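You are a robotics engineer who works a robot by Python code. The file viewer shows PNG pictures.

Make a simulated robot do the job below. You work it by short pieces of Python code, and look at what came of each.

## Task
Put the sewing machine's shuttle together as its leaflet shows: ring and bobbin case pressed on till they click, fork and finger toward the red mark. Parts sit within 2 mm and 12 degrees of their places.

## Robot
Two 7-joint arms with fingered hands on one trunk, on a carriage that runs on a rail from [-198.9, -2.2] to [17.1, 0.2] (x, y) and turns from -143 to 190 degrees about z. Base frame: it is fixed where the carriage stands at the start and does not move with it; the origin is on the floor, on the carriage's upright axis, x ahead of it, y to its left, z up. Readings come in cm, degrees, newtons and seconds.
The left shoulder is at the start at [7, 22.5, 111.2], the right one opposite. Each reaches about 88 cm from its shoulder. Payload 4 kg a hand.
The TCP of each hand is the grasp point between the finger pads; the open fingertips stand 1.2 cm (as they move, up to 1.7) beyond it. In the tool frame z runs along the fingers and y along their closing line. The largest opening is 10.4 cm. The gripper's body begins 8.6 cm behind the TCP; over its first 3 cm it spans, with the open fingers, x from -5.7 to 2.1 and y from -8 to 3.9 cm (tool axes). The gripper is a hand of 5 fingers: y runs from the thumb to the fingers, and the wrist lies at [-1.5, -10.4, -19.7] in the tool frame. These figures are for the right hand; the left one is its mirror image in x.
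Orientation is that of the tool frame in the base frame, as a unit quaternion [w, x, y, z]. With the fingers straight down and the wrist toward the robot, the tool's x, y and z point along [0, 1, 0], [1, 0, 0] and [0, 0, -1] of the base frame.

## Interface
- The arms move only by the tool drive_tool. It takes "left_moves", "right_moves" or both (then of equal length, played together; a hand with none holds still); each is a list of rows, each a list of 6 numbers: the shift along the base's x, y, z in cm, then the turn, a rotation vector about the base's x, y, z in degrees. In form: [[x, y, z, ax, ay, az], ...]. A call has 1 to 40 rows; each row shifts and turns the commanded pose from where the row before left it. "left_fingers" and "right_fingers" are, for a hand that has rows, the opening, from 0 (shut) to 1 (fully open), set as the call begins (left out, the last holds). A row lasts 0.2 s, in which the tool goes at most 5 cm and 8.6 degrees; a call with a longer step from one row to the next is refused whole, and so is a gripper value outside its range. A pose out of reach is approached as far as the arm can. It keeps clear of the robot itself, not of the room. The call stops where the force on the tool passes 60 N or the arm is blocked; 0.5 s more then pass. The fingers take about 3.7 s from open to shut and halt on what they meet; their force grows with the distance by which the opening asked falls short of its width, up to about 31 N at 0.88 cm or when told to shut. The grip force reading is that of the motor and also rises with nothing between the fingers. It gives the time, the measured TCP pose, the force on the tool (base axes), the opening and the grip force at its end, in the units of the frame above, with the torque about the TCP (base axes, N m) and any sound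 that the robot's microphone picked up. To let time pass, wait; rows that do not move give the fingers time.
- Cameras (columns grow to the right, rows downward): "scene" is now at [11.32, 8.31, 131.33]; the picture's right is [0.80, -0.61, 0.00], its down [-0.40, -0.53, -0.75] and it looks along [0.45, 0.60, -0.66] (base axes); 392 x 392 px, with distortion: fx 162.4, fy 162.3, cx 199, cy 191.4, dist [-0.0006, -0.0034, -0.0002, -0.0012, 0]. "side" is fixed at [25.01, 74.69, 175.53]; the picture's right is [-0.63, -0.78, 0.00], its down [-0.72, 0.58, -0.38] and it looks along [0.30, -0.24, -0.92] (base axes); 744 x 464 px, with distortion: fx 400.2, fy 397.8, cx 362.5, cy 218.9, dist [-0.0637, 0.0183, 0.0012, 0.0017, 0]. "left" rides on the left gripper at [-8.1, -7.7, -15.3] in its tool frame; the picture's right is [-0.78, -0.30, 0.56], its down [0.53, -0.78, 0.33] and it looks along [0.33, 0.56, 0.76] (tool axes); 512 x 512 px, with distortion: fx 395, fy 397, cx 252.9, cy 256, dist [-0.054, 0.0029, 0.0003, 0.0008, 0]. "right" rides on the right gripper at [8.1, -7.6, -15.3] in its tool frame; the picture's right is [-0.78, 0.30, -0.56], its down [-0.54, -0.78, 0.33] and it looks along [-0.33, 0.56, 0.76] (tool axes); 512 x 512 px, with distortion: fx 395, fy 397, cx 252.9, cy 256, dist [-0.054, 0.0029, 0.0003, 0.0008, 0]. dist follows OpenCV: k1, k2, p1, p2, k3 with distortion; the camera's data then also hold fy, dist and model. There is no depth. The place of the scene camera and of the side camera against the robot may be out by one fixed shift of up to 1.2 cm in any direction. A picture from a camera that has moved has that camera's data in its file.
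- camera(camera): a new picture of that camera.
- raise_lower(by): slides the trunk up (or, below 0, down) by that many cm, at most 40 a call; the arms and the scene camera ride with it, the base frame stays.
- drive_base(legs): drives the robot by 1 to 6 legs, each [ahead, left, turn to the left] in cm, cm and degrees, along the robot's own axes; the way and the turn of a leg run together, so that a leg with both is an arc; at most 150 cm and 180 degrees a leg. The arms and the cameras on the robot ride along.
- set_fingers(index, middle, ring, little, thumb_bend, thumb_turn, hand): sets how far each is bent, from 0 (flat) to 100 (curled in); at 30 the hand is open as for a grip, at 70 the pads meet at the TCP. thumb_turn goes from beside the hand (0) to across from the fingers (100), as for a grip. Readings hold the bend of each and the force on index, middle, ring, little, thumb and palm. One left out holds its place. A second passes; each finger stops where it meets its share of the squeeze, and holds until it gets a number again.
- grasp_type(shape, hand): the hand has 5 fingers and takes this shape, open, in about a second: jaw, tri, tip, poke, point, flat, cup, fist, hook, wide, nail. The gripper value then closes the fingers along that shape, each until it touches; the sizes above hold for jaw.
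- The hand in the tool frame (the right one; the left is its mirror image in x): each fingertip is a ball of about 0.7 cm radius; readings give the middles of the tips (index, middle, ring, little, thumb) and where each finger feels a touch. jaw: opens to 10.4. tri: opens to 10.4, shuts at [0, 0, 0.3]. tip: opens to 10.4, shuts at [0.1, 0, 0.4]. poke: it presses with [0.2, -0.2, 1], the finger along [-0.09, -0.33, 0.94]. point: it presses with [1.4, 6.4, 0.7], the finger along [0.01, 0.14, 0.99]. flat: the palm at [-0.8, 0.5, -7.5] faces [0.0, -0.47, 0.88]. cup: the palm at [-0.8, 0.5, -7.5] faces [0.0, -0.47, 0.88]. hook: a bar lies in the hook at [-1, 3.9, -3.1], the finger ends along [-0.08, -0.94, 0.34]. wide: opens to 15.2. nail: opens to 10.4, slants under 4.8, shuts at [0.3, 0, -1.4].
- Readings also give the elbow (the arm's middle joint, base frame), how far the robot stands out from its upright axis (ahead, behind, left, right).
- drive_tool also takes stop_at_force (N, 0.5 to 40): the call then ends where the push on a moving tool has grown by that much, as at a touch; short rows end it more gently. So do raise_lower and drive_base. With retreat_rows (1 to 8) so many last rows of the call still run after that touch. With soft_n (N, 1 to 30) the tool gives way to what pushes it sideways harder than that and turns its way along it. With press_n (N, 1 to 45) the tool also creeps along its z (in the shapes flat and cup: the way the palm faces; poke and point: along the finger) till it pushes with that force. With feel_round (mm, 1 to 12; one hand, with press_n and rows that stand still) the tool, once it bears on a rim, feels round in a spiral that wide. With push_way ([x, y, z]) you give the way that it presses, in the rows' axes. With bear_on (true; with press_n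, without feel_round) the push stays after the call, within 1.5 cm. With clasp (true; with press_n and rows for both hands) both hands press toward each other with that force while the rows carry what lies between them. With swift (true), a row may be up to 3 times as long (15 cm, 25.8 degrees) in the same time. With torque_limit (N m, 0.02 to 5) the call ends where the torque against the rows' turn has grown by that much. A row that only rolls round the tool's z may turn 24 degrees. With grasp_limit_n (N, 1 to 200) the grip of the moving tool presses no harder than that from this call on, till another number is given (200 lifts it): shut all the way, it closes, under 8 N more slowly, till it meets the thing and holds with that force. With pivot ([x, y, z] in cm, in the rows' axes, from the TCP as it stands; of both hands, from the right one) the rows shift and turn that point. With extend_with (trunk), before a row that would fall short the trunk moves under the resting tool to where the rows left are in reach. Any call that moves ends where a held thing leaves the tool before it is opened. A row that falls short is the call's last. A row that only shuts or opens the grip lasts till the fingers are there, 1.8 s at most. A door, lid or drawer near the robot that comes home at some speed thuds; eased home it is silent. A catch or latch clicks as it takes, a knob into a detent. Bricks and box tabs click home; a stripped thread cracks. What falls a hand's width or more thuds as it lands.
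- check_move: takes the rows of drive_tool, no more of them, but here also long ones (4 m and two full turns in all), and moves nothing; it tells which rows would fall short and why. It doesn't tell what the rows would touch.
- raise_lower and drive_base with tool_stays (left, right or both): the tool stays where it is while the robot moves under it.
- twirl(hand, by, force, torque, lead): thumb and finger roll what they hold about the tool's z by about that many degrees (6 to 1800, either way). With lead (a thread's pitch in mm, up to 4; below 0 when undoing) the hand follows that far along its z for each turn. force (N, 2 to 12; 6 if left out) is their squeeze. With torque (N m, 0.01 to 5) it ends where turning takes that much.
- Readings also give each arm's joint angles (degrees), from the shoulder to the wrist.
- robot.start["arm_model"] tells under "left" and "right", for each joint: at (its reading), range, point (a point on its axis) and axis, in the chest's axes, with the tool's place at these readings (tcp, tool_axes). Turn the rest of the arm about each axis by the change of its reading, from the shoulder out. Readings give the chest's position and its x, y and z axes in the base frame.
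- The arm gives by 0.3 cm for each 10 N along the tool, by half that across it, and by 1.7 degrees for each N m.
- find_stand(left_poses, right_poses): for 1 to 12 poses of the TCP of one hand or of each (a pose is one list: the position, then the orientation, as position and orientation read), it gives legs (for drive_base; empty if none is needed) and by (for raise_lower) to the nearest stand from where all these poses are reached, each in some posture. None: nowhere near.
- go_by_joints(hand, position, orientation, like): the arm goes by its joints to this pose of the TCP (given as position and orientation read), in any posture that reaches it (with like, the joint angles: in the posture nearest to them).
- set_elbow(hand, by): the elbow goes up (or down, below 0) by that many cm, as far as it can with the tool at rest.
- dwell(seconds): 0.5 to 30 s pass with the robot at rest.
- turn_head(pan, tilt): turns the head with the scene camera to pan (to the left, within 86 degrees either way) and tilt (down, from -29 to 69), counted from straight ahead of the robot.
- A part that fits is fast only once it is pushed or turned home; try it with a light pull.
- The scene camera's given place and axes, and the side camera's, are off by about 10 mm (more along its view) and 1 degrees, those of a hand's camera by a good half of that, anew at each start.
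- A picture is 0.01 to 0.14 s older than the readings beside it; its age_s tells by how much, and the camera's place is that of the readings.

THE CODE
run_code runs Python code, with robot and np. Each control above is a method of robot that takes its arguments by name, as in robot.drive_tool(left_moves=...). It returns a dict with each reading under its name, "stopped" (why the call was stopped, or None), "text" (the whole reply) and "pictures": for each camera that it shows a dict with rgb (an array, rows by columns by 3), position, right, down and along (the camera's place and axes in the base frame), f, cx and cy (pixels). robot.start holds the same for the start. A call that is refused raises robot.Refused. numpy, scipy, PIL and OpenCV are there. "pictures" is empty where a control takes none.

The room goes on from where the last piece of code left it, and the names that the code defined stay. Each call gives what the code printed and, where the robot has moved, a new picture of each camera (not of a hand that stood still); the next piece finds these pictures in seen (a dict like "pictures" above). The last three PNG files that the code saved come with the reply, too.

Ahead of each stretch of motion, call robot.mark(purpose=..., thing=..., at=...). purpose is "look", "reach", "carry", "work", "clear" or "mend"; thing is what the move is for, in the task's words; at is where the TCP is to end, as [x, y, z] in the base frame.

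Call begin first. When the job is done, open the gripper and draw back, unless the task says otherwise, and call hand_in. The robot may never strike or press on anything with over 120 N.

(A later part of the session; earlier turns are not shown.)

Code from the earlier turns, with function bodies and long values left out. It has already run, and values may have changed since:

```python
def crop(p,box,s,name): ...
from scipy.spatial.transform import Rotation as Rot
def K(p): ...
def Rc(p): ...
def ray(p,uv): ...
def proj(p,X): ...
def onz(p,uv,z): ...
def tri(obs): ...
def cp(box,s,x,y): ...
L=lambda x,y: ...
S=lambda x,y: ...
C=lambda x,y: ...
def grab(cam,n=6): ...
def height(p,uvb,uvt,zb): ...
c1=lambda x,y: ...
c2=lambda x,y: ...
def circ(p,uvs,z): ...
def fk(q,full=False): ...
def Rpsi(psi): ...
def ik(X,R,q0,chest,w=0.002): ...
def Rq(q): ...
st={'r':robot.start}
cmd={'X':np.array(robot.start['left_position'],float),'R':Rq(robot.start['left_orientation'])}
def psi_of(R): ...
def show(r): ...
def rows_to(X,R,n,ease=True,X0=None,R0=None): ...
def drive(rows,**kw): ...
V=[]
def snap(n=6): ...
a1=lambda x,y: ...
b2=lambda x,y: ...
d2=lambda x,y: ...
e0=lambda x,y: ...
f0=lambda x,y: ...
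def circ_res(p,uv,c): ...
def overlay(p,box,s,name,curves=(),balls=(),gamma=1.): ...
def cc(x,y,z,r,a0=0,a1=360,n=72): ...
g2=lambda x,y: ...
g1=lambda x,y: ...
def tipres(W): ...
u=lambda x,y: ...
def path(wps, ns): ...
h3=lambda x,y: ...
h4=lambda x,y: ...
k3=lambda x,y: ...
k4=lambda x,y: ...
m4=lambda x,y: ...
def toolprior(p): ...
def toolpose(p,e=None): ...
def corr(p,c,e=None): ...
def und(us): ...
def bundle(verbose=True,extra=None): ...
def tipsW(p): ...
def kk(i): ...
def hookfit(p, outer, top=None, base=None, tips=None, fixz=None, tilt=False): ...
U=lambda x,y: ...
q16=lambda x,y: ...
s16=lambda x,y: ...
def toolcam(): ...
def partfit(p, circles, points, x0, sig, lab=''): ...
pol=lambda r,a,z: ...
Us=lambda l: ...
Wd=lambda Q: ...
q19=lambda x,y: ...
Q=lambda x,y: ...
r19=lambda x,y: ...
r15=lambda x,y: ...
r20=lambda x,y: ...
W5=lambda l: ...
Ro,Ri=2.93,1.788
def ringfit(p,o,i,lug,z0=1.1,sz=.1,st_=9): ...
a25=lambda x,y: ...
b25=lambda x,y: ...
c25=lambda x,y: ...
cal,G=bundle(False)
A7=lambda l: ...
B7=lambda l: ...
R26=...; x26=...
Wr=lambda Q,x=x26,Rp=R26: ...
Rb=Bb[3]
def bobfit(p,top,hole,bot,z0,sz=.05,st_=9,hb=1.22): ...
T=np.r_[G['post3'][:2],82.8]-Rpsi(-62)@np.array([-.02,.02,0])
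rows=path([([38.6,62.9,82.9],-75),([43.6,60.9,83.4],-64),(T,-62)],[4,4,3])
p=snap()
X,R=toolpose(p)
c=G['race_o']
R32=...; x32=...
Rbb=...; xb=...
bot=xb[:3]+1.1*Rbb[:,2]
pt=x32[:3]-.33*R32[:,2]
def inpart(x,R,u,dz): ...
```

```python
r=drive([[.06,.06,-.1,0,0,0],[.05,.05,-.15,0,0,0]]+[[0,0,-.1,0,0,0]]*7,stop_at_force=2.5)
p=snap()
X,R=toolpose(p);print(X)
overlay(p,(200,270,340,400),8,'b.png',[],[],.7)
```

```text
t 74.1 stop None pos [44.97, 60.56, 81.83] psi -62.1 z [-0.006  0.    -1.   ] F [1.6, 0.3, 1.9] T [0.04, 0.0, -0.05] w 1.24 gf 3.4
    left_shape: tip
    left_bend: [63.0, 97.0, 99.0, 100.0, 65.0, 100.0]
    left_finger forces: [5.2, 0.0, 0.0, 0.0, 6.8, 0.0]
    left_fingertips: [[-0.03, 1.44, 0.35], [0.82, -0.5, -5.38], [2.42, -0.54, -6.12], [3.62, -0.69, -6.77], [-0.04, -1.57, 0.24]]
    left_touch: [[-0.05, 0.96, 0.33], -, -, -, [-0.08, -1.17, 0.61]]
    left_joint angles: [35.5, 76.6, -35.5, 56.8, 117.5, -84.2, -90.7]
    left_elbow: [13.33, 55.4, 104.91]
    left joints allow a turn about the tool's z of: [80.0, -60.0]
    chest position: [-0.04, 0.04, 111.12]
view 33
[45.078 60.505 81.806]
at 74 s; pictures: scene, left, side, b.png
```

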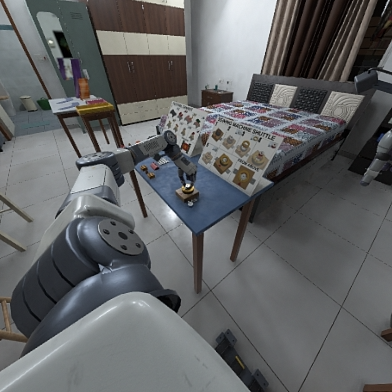

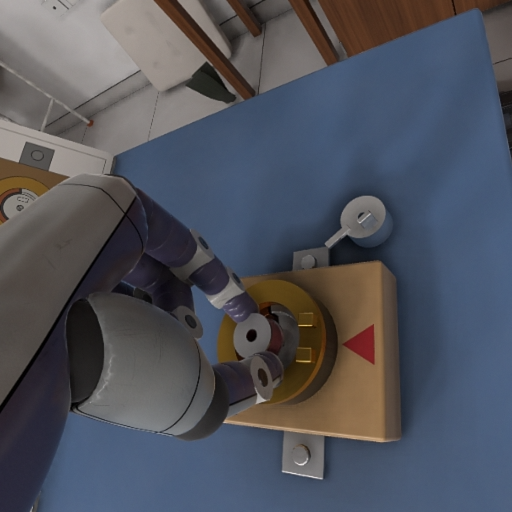

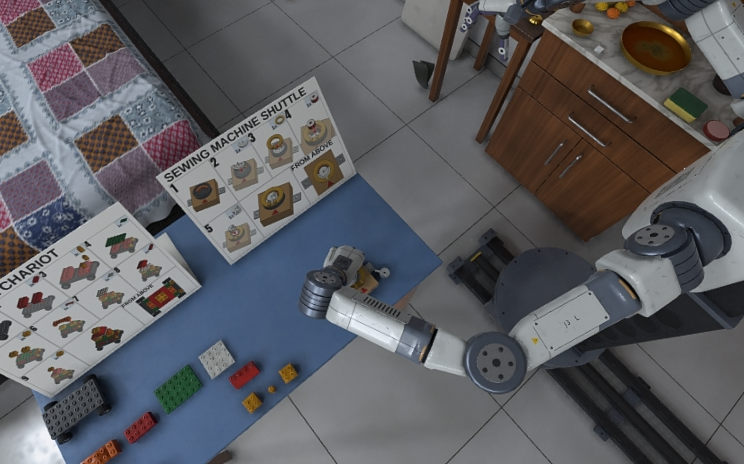

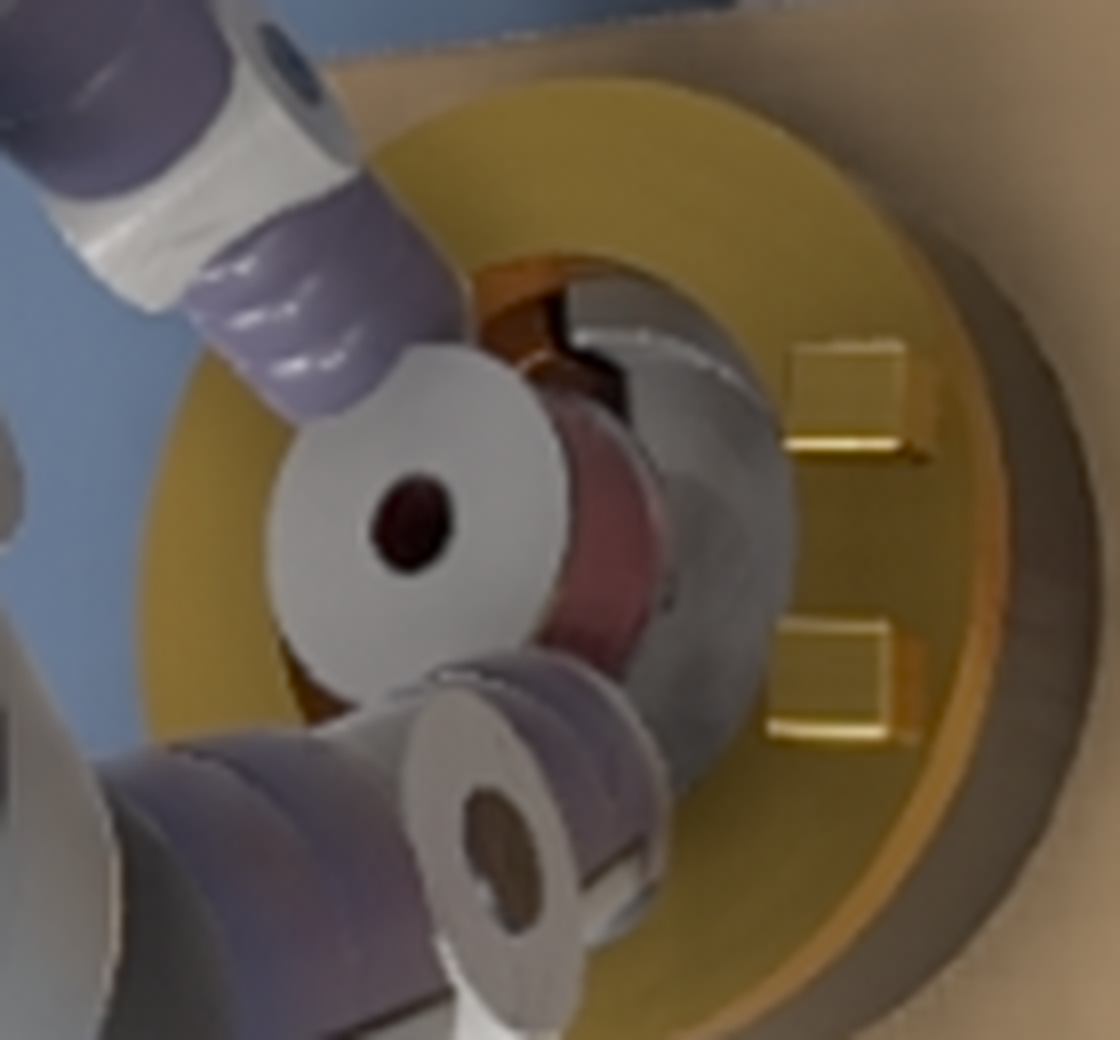

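```python
x33,R33=ringfit(V[33],Us([(440,117),(600,76),(740,112),(860,200),(200,360),(155,480),(137,620),(148,725),(975,500),(935,705),(855,860),(745,985)]),Us([(560,253),(680,288),(755,380),(796,520),(735,740),(685,797),(490,266),(282,650),(305,715)]),dict(zip(('Lig','Log','Lof','Rig','Rog','Rof','Rif'),Us([(783,446),(897,448),(902,343),(778,618),(891,623),(885,736),(766,733)]))),1.17,.06,.3)
xb,Rbb=bobfit(V[33],[(443,341),(523,380),(568,495),(548,610),(333,693),(279,620),(266,545),(289,450)],(412,523),[(630,440),(669,545),(652,630)],.08,.05,hb=1.1)
bot=xb[:3]+1.1*Rbb[:,2];pt=x33[:3]-.33*R33[:,2];print(bot,pt,R@(pt-bot))
```

```text
ring in tool [ -0.077   0.103   1.254 207.722   0.209  -0.047] sd [0.015 0.018 0.033 0.229 0.234 0.206] rms 1.63
bobbin in tool [-0.054  0.049  0.088  0.     0.9    0.701] sd [0.023 0.023 0.043 1.    1.326 0.941] rms 0.67
[-0.035  0.036  1.188] [-0.078  0.103  0.924] [-0.005 -0.08   0.264]
at 74 s; pictures: none, as the robot has not moved
```

```python
robot.mark(purpose='clear',thing='bobbin',at=[44.6,59.8,83.8])
r=drive([[0,-.04,0,0,0,0],[0,0,0,0,0,0],[0,0,0.02,0,0,0],[0,0,.03,0,0,0],[0,0,.05,0,0,0]],left_fingers=0.27)
if max(r['left_finger forces'][0],r['left_finger forces'][4])<2.5:
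    r=drive([[0,0,.3,0,0,0],[0,-.05,.6,0,0,.5],[-.1,-.25,.6,0,0,1],[-.2,-.4,.3,0,0,1]])
p=snap()
X,R=toolpose(p);print(X)
overlay(p,(200,300,340,430),8,'b.png',[cc(c[0],c[1],80.66,Ri),cc(c[0],c[1],80.38,Rb),[G['post3']]],[],.7)
```

```text
t 76.2 stop None pos [45.18, 60.41, 81.95] psi -62.1 z [-0.006 -0.001 -1.   ] F [-0.1, 0.1, 1.9] T [0.0, 0.01, -0.02] w 2.55 gf 0.0
    left_shape: tip
    left_bend: [59.0, 94.0, 96.0, 97.0, 61.0, 100.0]
    left_finger forces: [0.6, 0.0, 0.0, 0.0, 0.6, 0.0]
    left_fingertips: [[-0.08, 1.92, 0.42], [0.88, -0.35, -4.79], [2.48, -0.75, -5.72], [3.77, -0.89, -6.26], [0.04, -1.95, 0.27]]
    left_touch: [[-0.32, 2.2, 1.15], -, -, -, [-0.33, -2.4, 1.13]]
    left_joint angles: [35.1, 76.9, -35.4, 57.4, 117.8, -83.8, -90.4]
    left_elbow: [13.58, 55.35, 105.04]
    left joints allow a turn about the tool's z of: [80.0, -60.0]
    chest position: [-0.04, 0.04, 111.12]
t 77.4 stop None pos [44.65, 59.76, 83.62] psi -59.9 z [-0.004  0.001 -1.   ] F [-0.4, -0.1, -0.5] T [0.02, -0.03, 0.0] w 2.83 gf 0.0
    left_shape: tip
    left_bend: [58.0, 93.0, 95.0, 96.0, 60.0, 100.0]
    left_finger forces: [0.1, 0.0, 0.0, 0.1, 0.0, 0.0]
    left_fingertips: [[0.01, 2.16, 0.38], [0.99, -0.33, -4.75], [2.49, -0.7, -5.41], [3.64, -0.96, -6.2], [-0.01, -2.21, 0.24]]
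    left_joint angles: [32.8, 80.5, -34.7, 62.6, 120.5, -81.2, -86.2]
    left_elbow: [11.92, 55.79, 106.41]
    left joints allow a turn about the tool's z of: [90.0, -90.0]
    chest position: [-0.05, 0.05, 111.12]
view 34
[44.751 59.724 83.674]
at 77 s; pictures: scene, left, side, b.png
```

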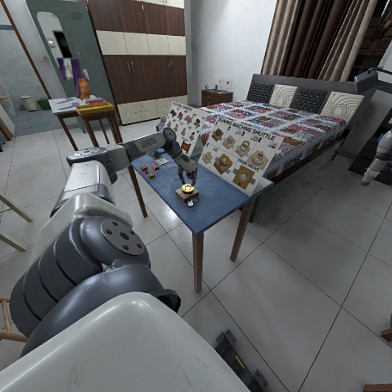

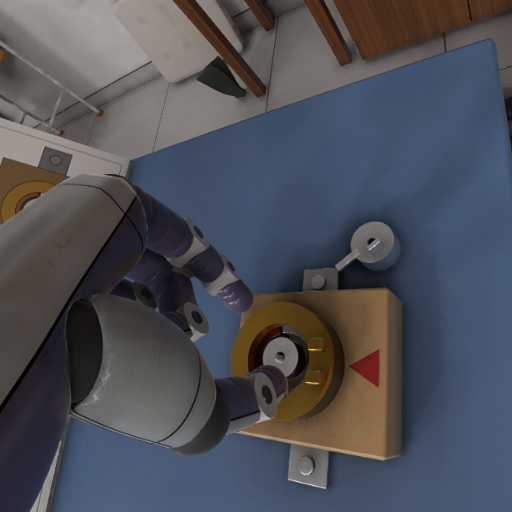

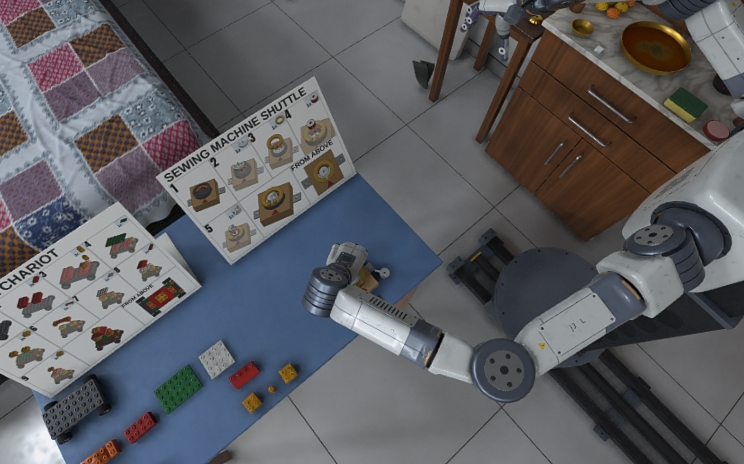

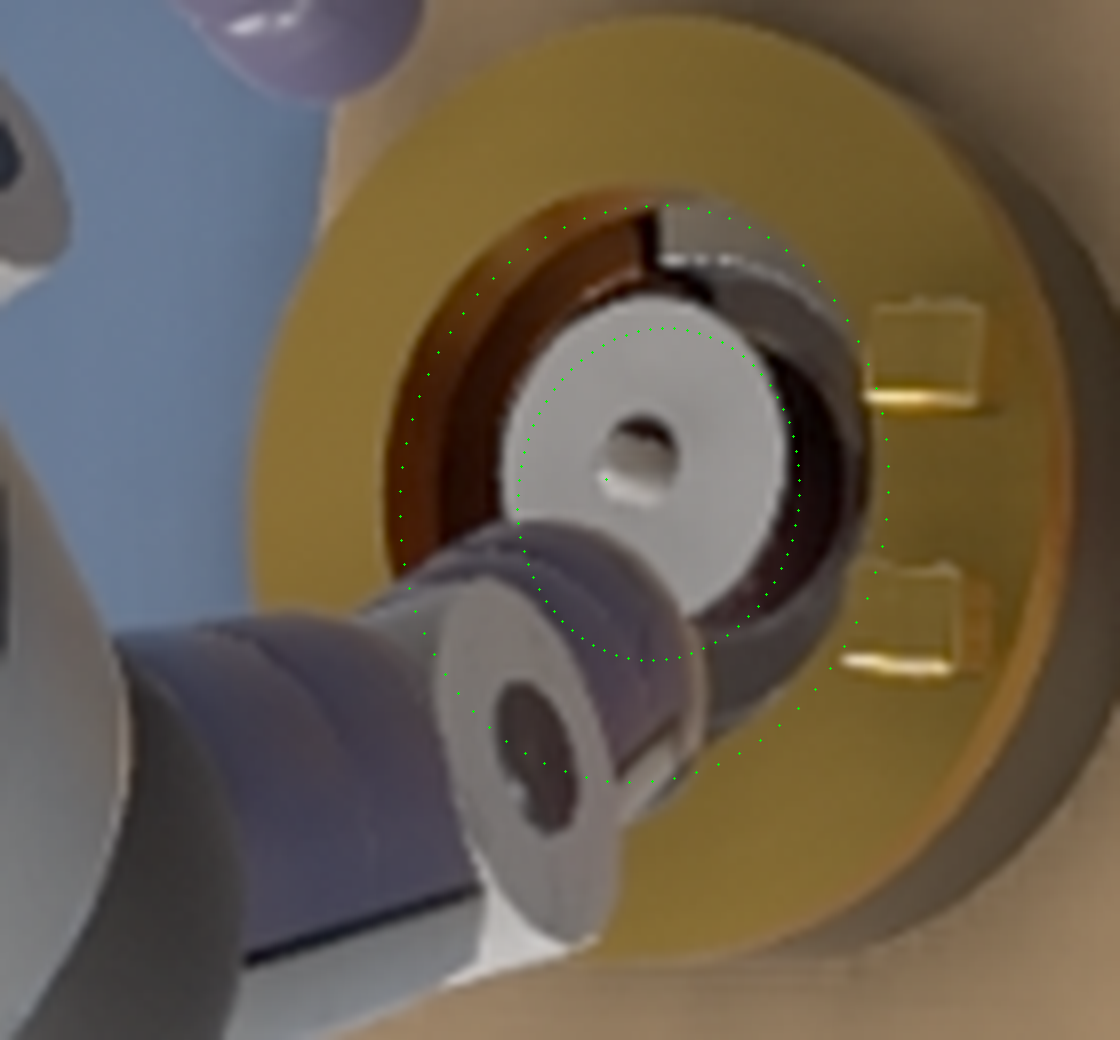

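```python
LAT=sum(G['lat%d'%i] for i in (1,2,3,4))/4
cs=G['case_o'];fdir=np.degrees(np.arctan2(*((G['fin1']+G['fin2'])/2-cs[:3])[1::-1]));print(LAT,fdir)
ps=fdir-90
T=np.r_[LAT[:2],80.3]-Rpsi(ps)@np.array([-.03,-.05,0])
rows=path([([41.6,54.9,82.9],ps-1),(T,ps)],[5,4])
robot.mark(purpose='reach',thing='bobbin case',at=[T[0],T[1],78.8])
r=drive(rows,left_fingers=0.115)
p=snap()
X,R=toolpose(p);print(X,T)
CP=['lat1','lat2','lat3','lat4','fin1','fin2','fin3','fin4','casehole']
overlay(p,(200,270,340,400),8,'a.png',[cc(*cs),[G[k] for k in CP]],tipsW(p),.7)
```

```text
[40.818 53.923 78.785] 37.56006164708702
max step 1.6144104907802994 1.6966646254834157
t 79.7 stop None pos [41.03, 53.85, 80.14] psi -52.4 z [-0.005  0.002 -1.   ] F [-0.5, -0.7, -0.3] T [-0.01, 0.0, 0.0] w 1.46 gf 0.1
    left_shape: tip
    left_bend: [65.0, 93.0, 95.0, 96.0, 65.0, 100.0]
    left_finger forces: [0.0, 0.0, 0.0, 0.1, 0.1, 0.0]
    left_fingertips: [[-0.16, 1.33, 0.42], [0.99, -0.33, -4.75], [2.49, -0.7, -5.41], [3.64, -0.96, -6.2], [0.01, -1.47, 0.41]]
    left_joint angles: [18.6, 95.8, -45.2, 85.8, 139.5, -52.9, -84.0]
    left_elbow: [7.78, 56.34, 113.58]
    left joints allow a turn about the tool's z of: [120.0, -90.0]
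    chest position: [-0.03, 0.06, 111.12]
view 35
[41.114 53.785 80.132] [40.872 53.902 80.3  ]
at 80 s; pictures: scene, left, side, a.png
```

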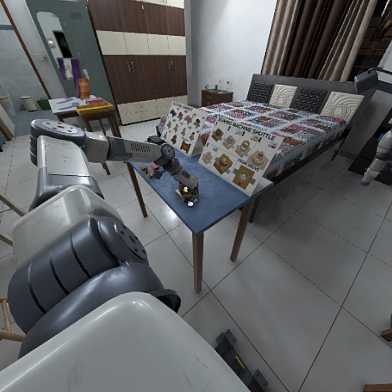

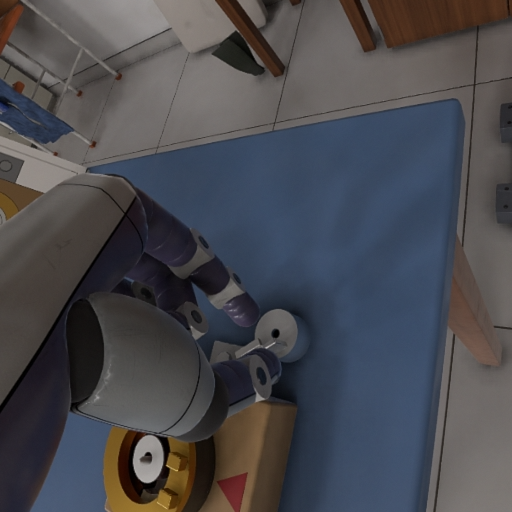

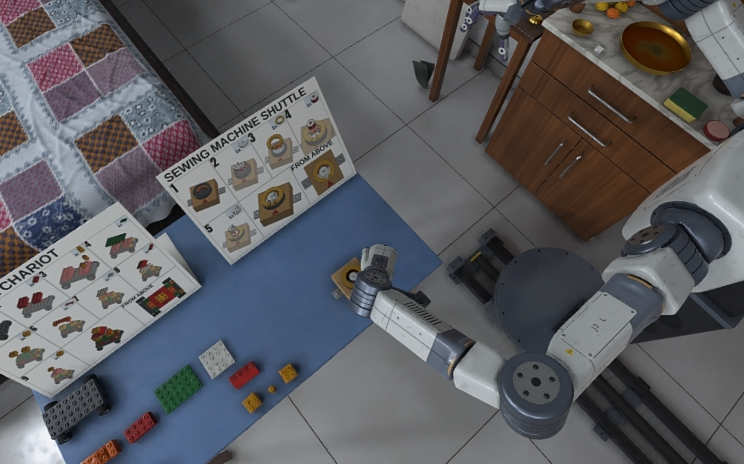

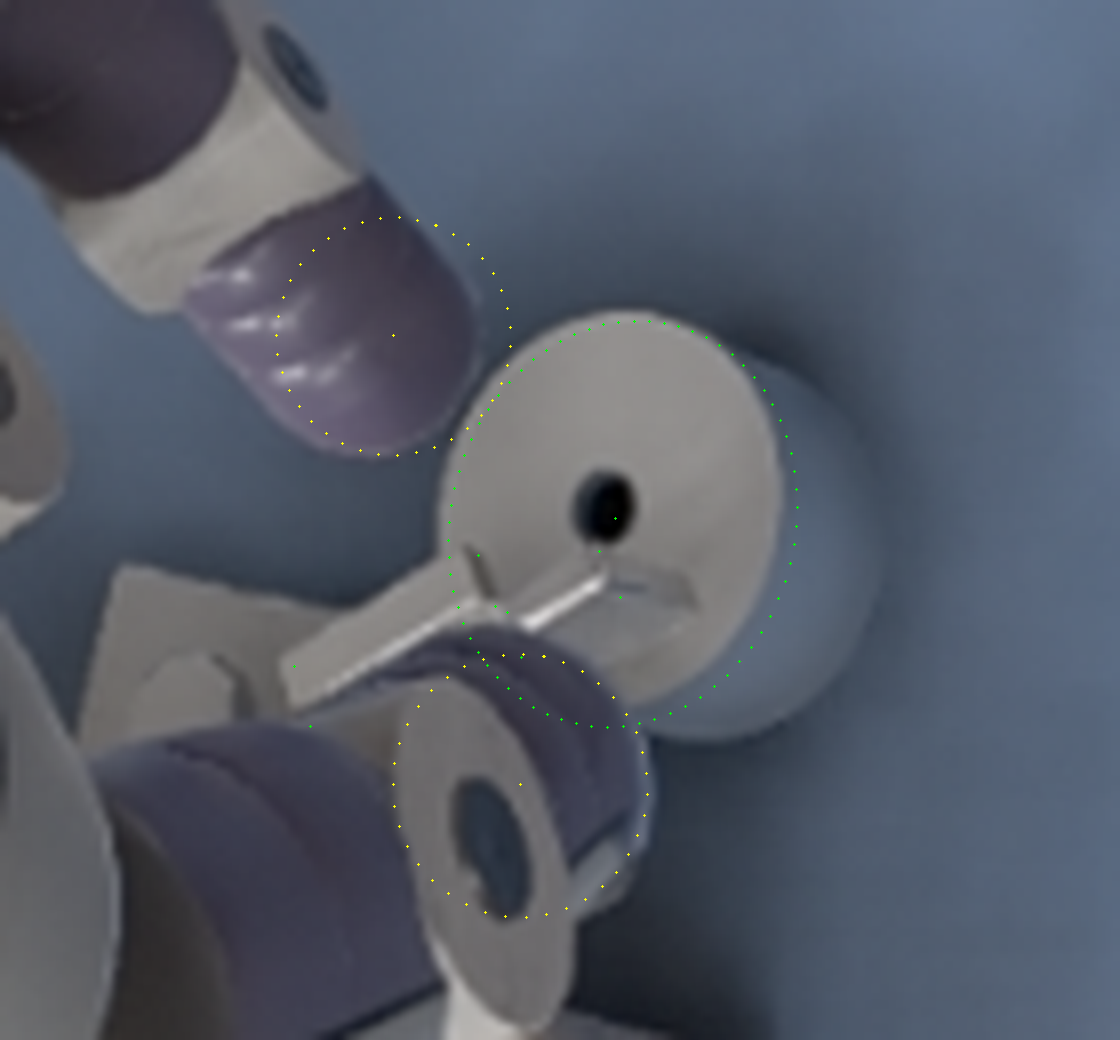

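```python
Rf=Rot.from_euler('z',-fdir,degrees=True).as_matrix()
CM={k:(Rf@(G[k]-cs[:3]))*[1,-1,-1] for k in CP+['latB2']};print(CM)
Rcs=cs[3]
def casefit(p,top,bot,pts,z0,sz=.05,st_=9,hc=1.5):
    return partfit(p,[(Rcs,0,Us(top)),(Rcs,hc,Us(bot))],[(CM[k],U(*u)) for k,u in pts.items()],[0,.7,z0,0,0,0],[9,9,sz,99,st_,st_],'case')
CM['casehole']=np.zeros(3)
top35=[(625,310),(720,342),(772,425),(783,510),(755,610),(690,688),(440,520),(462,425),(530,342)]
xc,Rcc=casefit(V[35],top35,[],{'casehole':(604,507),'fin1':(277,660),'fin2':(293,714),'lat2':(607,585),'fin3':(480,603),'fin4':(462,545)},X[2]-cs[2],st_=.2)
for hc in (1.4,1.5,1.6): print(hc,[round(np.linalg.norm(inpart(xc,Rcc,u,hc)[:2]),2) for u in Us([(850,440),(882,555),(850,665),(790,722),(710,745)])])
lt=xc[:3]+Rcc@(sum(CM['lat%d'%i] for i in (1,2,3,4))/4);print('latch top in tool',lt)
overlay(V[35],(95,417,215,512),9,'b.png',[cc(c[0],c[1],80.66,Ri),cc(c[0],c[1],80.38,Rb),[G['post3']]],[],.7)
```

```text
{'lat1': array([ 0.351, -0.972, -1.217]), 'lat2': array([-0.378, -0.952, -1.188]), 'lat3': array([-0.384, -0.666, -1.25 ]), 'lat4': array([ 0.347, -0.673, -1.192]), 'fin1': array([ 2.493,  0.207, -0.168]), 'fin2': array([ 2.518, -0.207, -0.154]), 'fin3': array([ 0.875, -0.209, -0.284]), 'fin4': array([ 0.897,  0.179, -0.238]), 'casehole': array([-0.012,  0.001, -0.036]), 'latB2': array([-0.394, -0.935, -0.18 ])}
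case in tool [-0.092  0.62   2.503  0.037 -0.002  0.076] sd [0.021 0.021 0.041 0.398 0.19  0.187] rms 0.84
1.4 [np.float64(1.22), np.float64(1.27), np.float64(1.32), np.float64(1.31), np.float64(1.29)]
1.5 [np.float64(1.19), np.float64(1.22), np.float64(1.27), np.float64(1.27), np.float64(1.28)]
1.6 [np.float64(1.17), np.float64(1.17), np.float64(1.22), np.float64(1.24), np.float64(1.27)]
latch top in tool [-0.111 -0.202  1.296]
at 80 s; pictures: b.png
```

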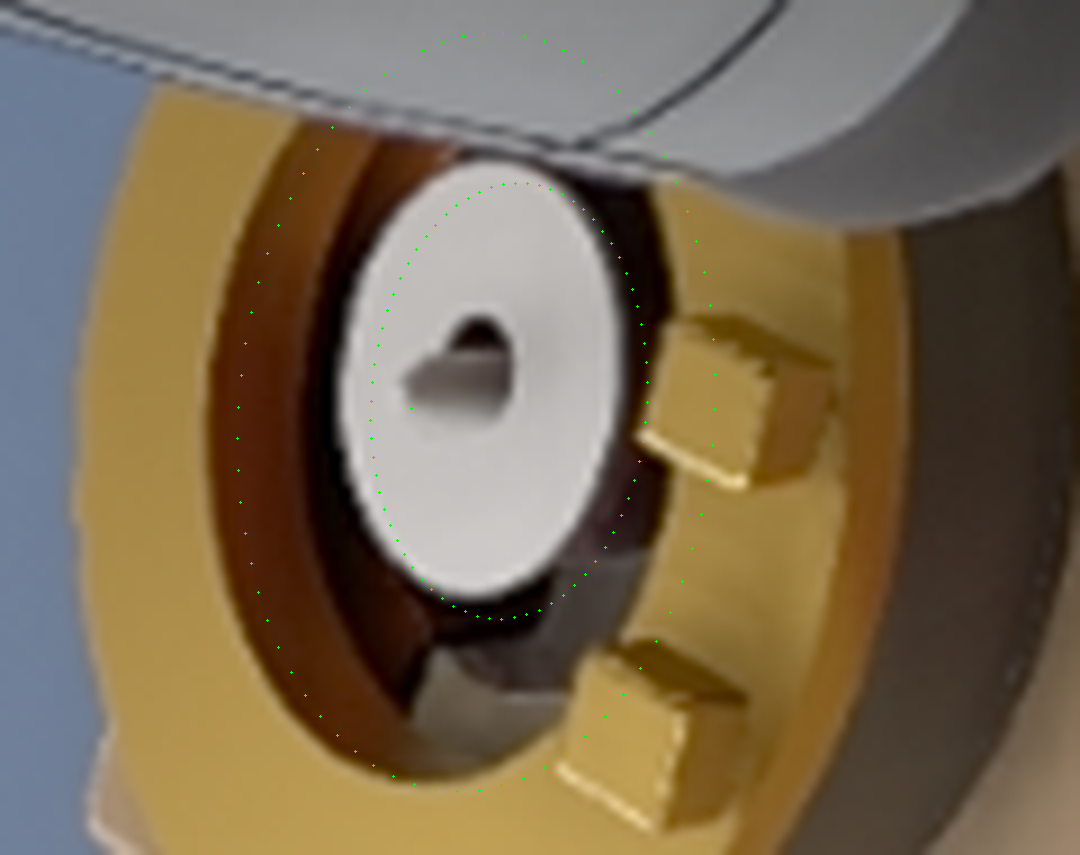

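```python
r=drive([[-.05,.03,-.2,0,0,0],[-.05,.03,-.35,0,0,0],[0,0,-.3,0,0,0],[0,0,-.2,0,0,0],[0,0,-.12,0,0,0],[0,0,-.08,0,0,0]],stop_at_force=2.5)
p=snap()
X,R=toolpose(p);print(X)
overlay(p,(200,270,340,400),8,'a.png',[],tipsW(p),.7)
```

```text
t 81.3 stop None pos [40.91, 53.94, 78.98] psi -52.4 z [-0.005  0.002 -1.   ] F [-0.4, 0.3, -0.3] T [0.03, 0.01, -0.03] w 1.46 gf 0.0
    left_shape: tip
    left_bend: [65.0, 93.0, 95.0, 96.0, 65.0, 100.0]
    left_finger forces: [0.0, 0.0, 0.1, 0.0, 0.0, 0.0]
    left_fingertips: [[-0.16, 1.33, 0.42], [0.99, -0.33, -4.75], [2.49, -0.7, -5.41], [3.64, -0.96, -6.2], [0.01, -1.47, 0.41]]
    left_joint angles: [18.2, 94.9, -46.0, 85.3, 139.6, -52.0, -85.1]
    left_elbow: [7.76, 56.5, 112.99]
    left joints allow a turn about the tool's z of: [120.0, -90.0]
    chest position: [-0.03, 0.06, 111.12]
view 36
[41.005 53.885 78.946]
at 81 s; pictures: scene, left, side, a.png
```

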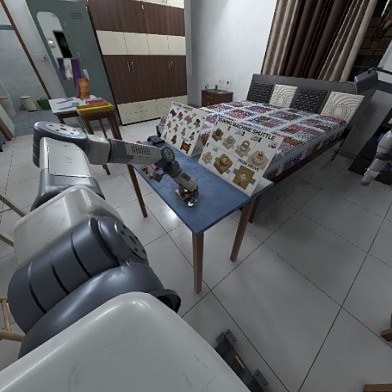

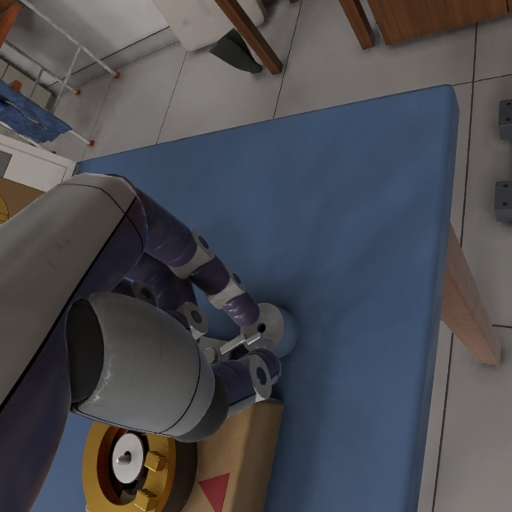

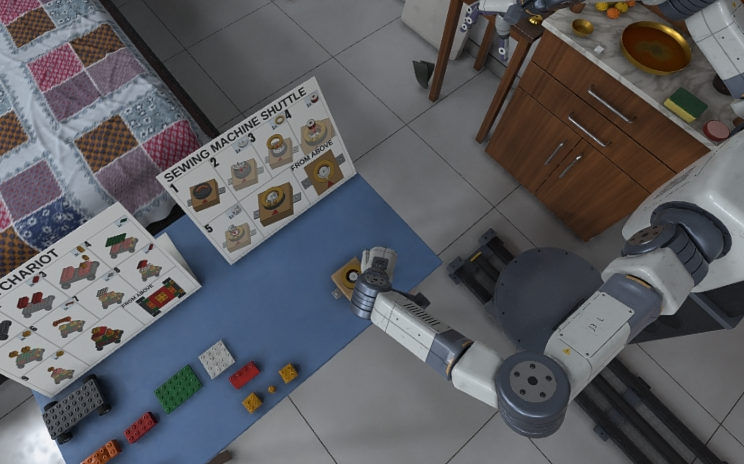

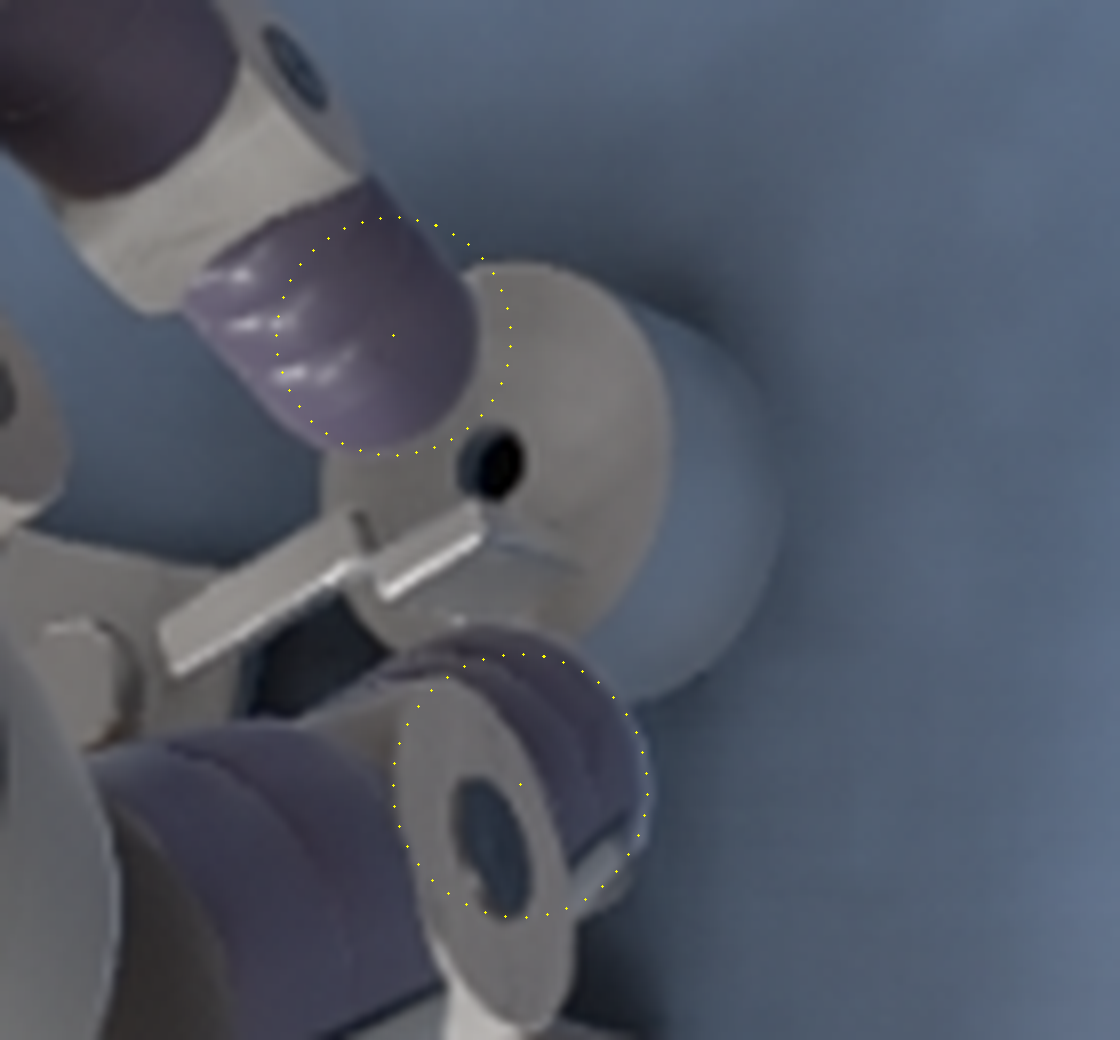

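```python
xc,Rcc=casefit(V[36],[(520,261),(610,293),(660,375),(673,465),(645,565),(595,632),(321,490),(350,610)],[(745,385),(781,510),(750,630),(680,692)],{'casehole':(490,464),'fin1':(156,622),'fin2':(176,678),'lat2':(484,540),'lat1':(384,603),'lat3':(466,500),'lat4':(366,558),'fin3':(362,566),'fin4':(345,510)},1.33,st_=.2,hc=1.42)
lt=xc[:3]+Rcc@(sum(CM['lat%d'%i] for i in (1,2,3,4))/4);print('latch top in tool',lt)
assert abs(lt[0]+.04)<.14 and abs(lt[1]+.04)<.15
d=R@np.array([lt[0]+.04,lt[1]+.04,0])*.5
r=drive([[d[0],d[1],-.05,0,0,0],[0,0,-.05,0,0,0]]+[[0,0,0,0,0,0]]*3,left_fingers=0.0,grasp_limit_n=3.5)
p=snap(3)
overlay(p,(200,270,340,400),8,'a.png',[],tipsW(p),.7)
ff=r['left_finger forces']
if min(ff[0],ff[4])>1.5:
    robot.mark(purpose='carry',thing='bobbin case',at=[44.9,59.6,82])
    r=drive([[0,0,.15,0,0,0],[0,0,.4,0,0,0],[0,0,.45,0,0,0],[0,0,.3,0,0,0]])
    p=snap(4)
    overlay(p,(200,270,340,400),8,'b.png',[],tipsW(p),.7)
```

```text
case in tool [-0.     0.722  1.357 -0.007  0.085  0.202] sd [0.019 0.018 0.037 0.349 0.178 0.172] rms 1.04
latch top in tool [-0.022 -0.099  0.149]
t 83.3 stop None pos [40.85, 53.91, 78.88] psi -52.4 z [-0.005  0.002 -1.   ] F [-0.3, 0.1, 1.3] T [0.01, 0.01, 0.0] w 0.01 gf 3.7
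    left_mean force: [0.27, -0.05, 0.23]
    left_shape: tip
    left_bend: [69.0, 98.0, 99.0, 100.0, 71.0, 100.0]
    left_finger forces: [3.5, 0.0, 0.0, 0.1, 3.5, 0.1]
    left_fingertips: [[-0.2, 0.54, 0.41], [0.94, -0.4, -5.37], [2.52, -0.7, -6.05], [3.59, -0.7, -6.69], [-0.06, -0.81, 0.18]]
    left_touch: [[-0.09, 0.08, 0.42], -, -, -, [-0.01, -0.19, 0.29]]
    left_joint angles: [18.2, 94.8, -46.0, 85.2, 139.5, -52.0, -85.1]
    left_elbow: [7.76, 56.5, 112.99]
    left joints allow a turn about the tool's z of: [120.0, -90.0]
    chest position: [-0.03, 0.06, 111.12]
view 37
t 84.5 stop None pos [40.82, 54.01, 80.17] psi -52.4 z [-0.003  0.003 -1.   ] F [-0.3, 0.2, 0.0] T [0.02, 0.0, -0.01] w 0.0 gf 3.4
    left_shape: tip
    left_bend: [69.0, 98.0, 99.0, 100.0, 71.0, 100.0]
    left_finger forces: [3.4, 0.1, 0.0, 0.0, 3.4, 0.0]
    left_fingertips: [[-0.2, 0.54, 0.41], [0.94, -0.4, -5.37], [2.52, -0.7, -6.05], [3.59, -0.7, -6.69], [-0.06, -0.81, 0.18]]
    left_touch: [[-0.15, 0.04, 0.46], -, -, -, [-0.13, -0.25, 0.3]]
    left_joint angles: [18.7, 96.2, -45.6, 85.9, 140.0, -52.8, -84.5]
    left_elbow: [7.53, 56.76, 113.66]
    left joints allow a turn about the tool's z of: [120.0, -90.0]
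    chest position: [-0.03, 0.06, 111.12]
view 38
at 85 s; pictures: scene, left, side, a.png, b.png
```

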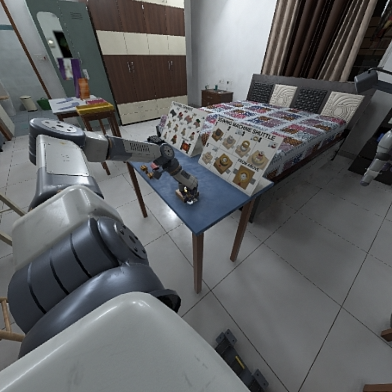

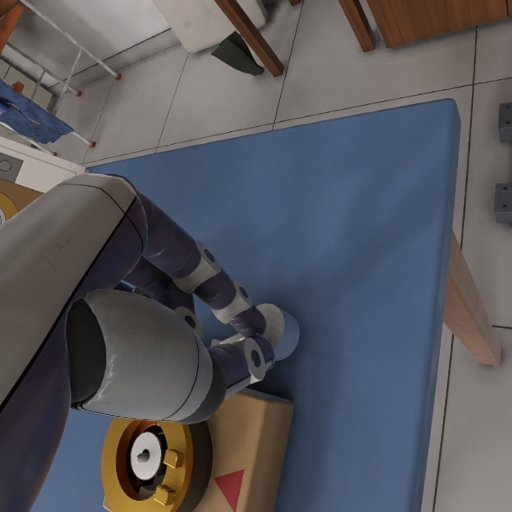

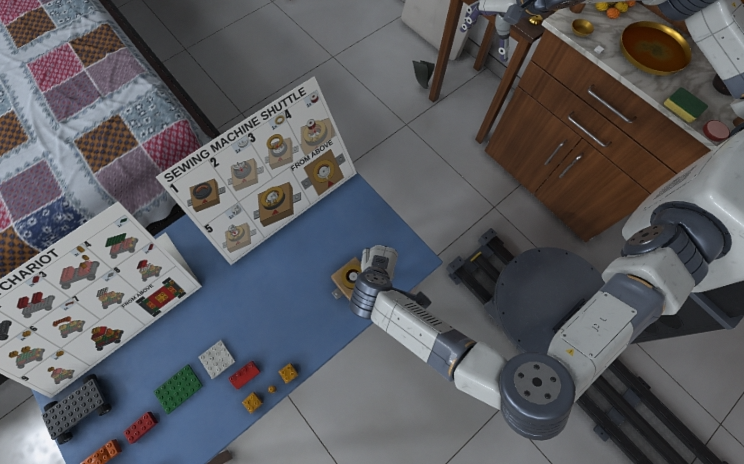

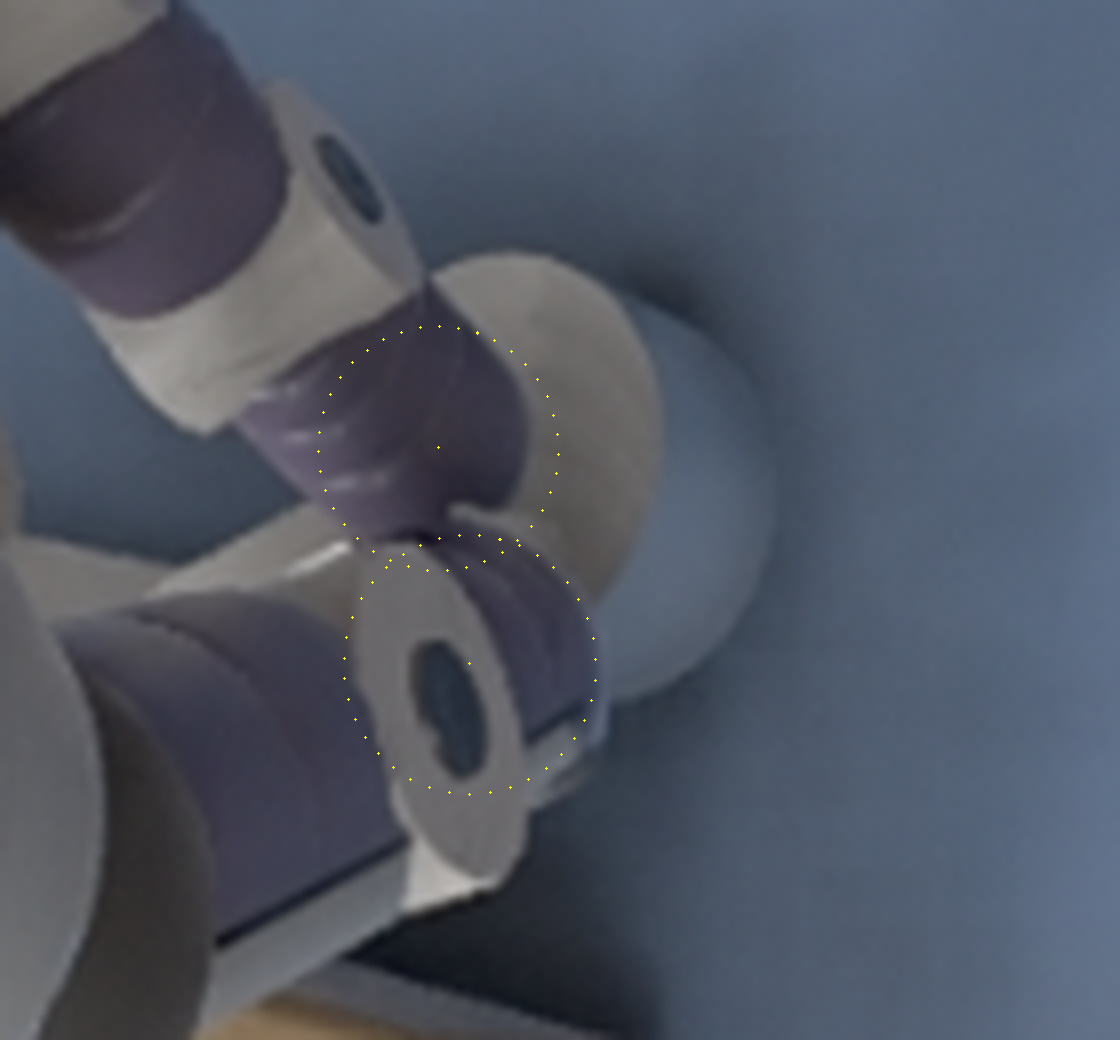

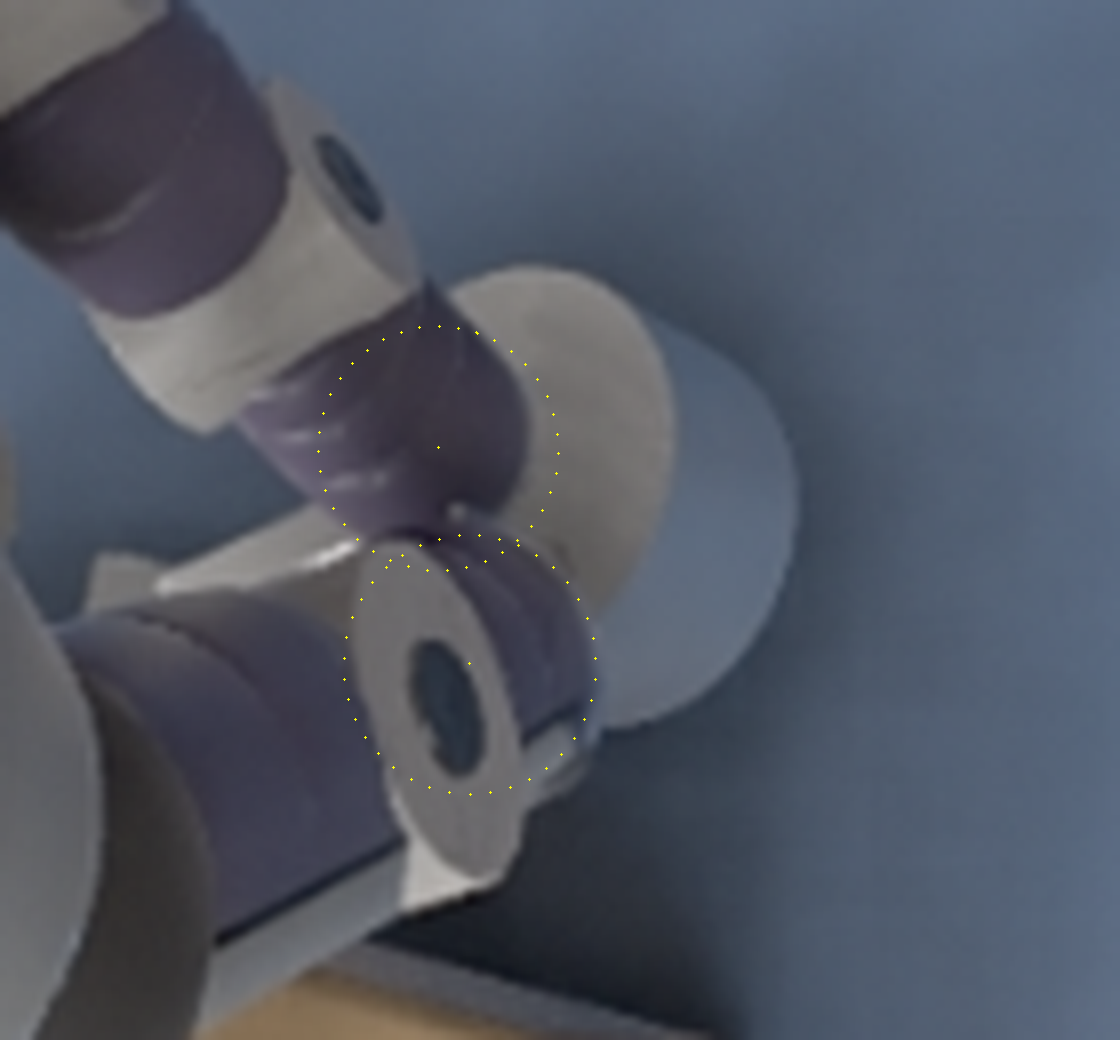

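```python
xc,Rcc=casefit(V[38],[(470,278),(540,264),(615,293),(662,360),(677,440),(657,540),(615,602)],[(760,385),(799,505),(770,625),(705,700),(630,729)],{'fin1':(155,585),'lat3':(456,508),'fin3':(364,543)},1.35,hc=1.42)
rows=path([([41.0,54.3,82.6],-25),([41.6,55.0,84.3],10)],[4,5])
r=drive(rows)
p=snap(4)
X,R=toolpose(p)
def casecurves(x,Rp):
    Wc=lambda Q:X+(x[:3]+np.array(Q)@Rp.T)@R.T
    return [Wc(cc(0,0,0,Rcs,n=50)),Wc(cc(0,0,1.42,Rcs,n=50)),Wc(list(CM.values()))]
overlay(p,(200,270,340,400),8,'b.png',casecurves(xc,Rcc),[],.7)
```

```text
case in tool [-0.076  0.64   1.281  6.687  3.84  -0.236] sd [0.019 0.019 0.04  0.513 0.483 0.451] rms 1.25
max step 0.790781498916902 9.234135473857966
Traceback (most recent call last):
  File "code63", line 4, in <module>
    r=drive(rows)
  File "code7", line 19, in drive
    r=robot.drive_tool(left_moves=rows,**kw)
Refused: row 3 steps farther than a row can; nothing moved
at 85 s; pictures: scene, side
```

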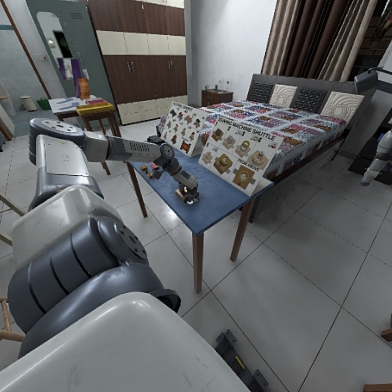

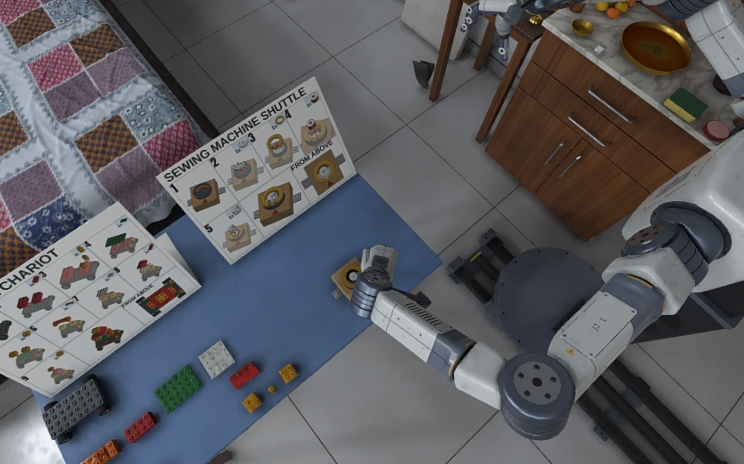

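```python
print(robot.check_move(left_moves=path([([41.2,54.5,82.4],10),([42.5,56.5,84.6],45),([44.9,59.8,84.5],97),([44.9,59.8,82],97)],[12,6,9,3]))['text'])
rows=path([([41.2,54.5,82.4],10)],[12])
r=drive(rows)
p=snap(4)
X,R=toolpose(p)
def casecurves(x,Rp):
    Wc=lambda Q:X+(x[:3]+np.array(Q)@Rp.T)@R.T
    return [Wc(cc(0,0,0,Rcs,n=50)),Wc(cc(0,0,1.42,Rcs,n=50)),Wc(list(CM.values()))]
overlay(p,(200,270,340,400),8,'b.png',casecurves(xc,Rcc),[],.7)
```

```text
max step 1.1978863680434557 7.636014752136625
every row is in reach
left fingertips at the last pose, as now bent (base frame): [[45.1, 60.4, 81.5], [44.1, 59.3, 87.3], [42.5, 58.9, 88.0], [41.5, 58.7, 88.6], [45.1, 59.0, 81.6]]
max step 0.2789636520428686 7.732723846946401
t 87.3 stop None pos [41.4, 54.26, 82.27] psi 9.8 z [ 0.005 -0.004 -1.   ] F [-0.2, 0.1, -0.5] T [-0.02, 0.02, -0.03] w 0.0 gf 3.4
    left_shape: tip
    left_bend: [69.0, 98.0, 99.0, 100.0, 70.0, 100.0]
    left_finger forces: [3.4, 0.0, 0.1, 0.0, 3.4, 0.1]
    left_fingertips: [[-0.2, 0.54, 0.41], [0.94, -0.4, -5.37], [2.44, -0.54, -6.07], [3.59, -0.7, -6.69], [-0.08, -0.85, 0.32]]
    left_touch: [[-0.08, 0.07, 0.37], -, -, -, [-0.09, -0.21, 0.39]]
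    left_joint angles: [-15.3, 125.4, -39.1, 111.2, 145.6, 6.3, -20.6]
    left_elbow: [13.18, 51.02, 128.62]
    left joints allow a turn about the tool's z of: [180.0, -20.0]
    chest position: [-0.02, 0.06, 111.13]
view 39
at 87 s; pictures: scene, left, side, b.png
```

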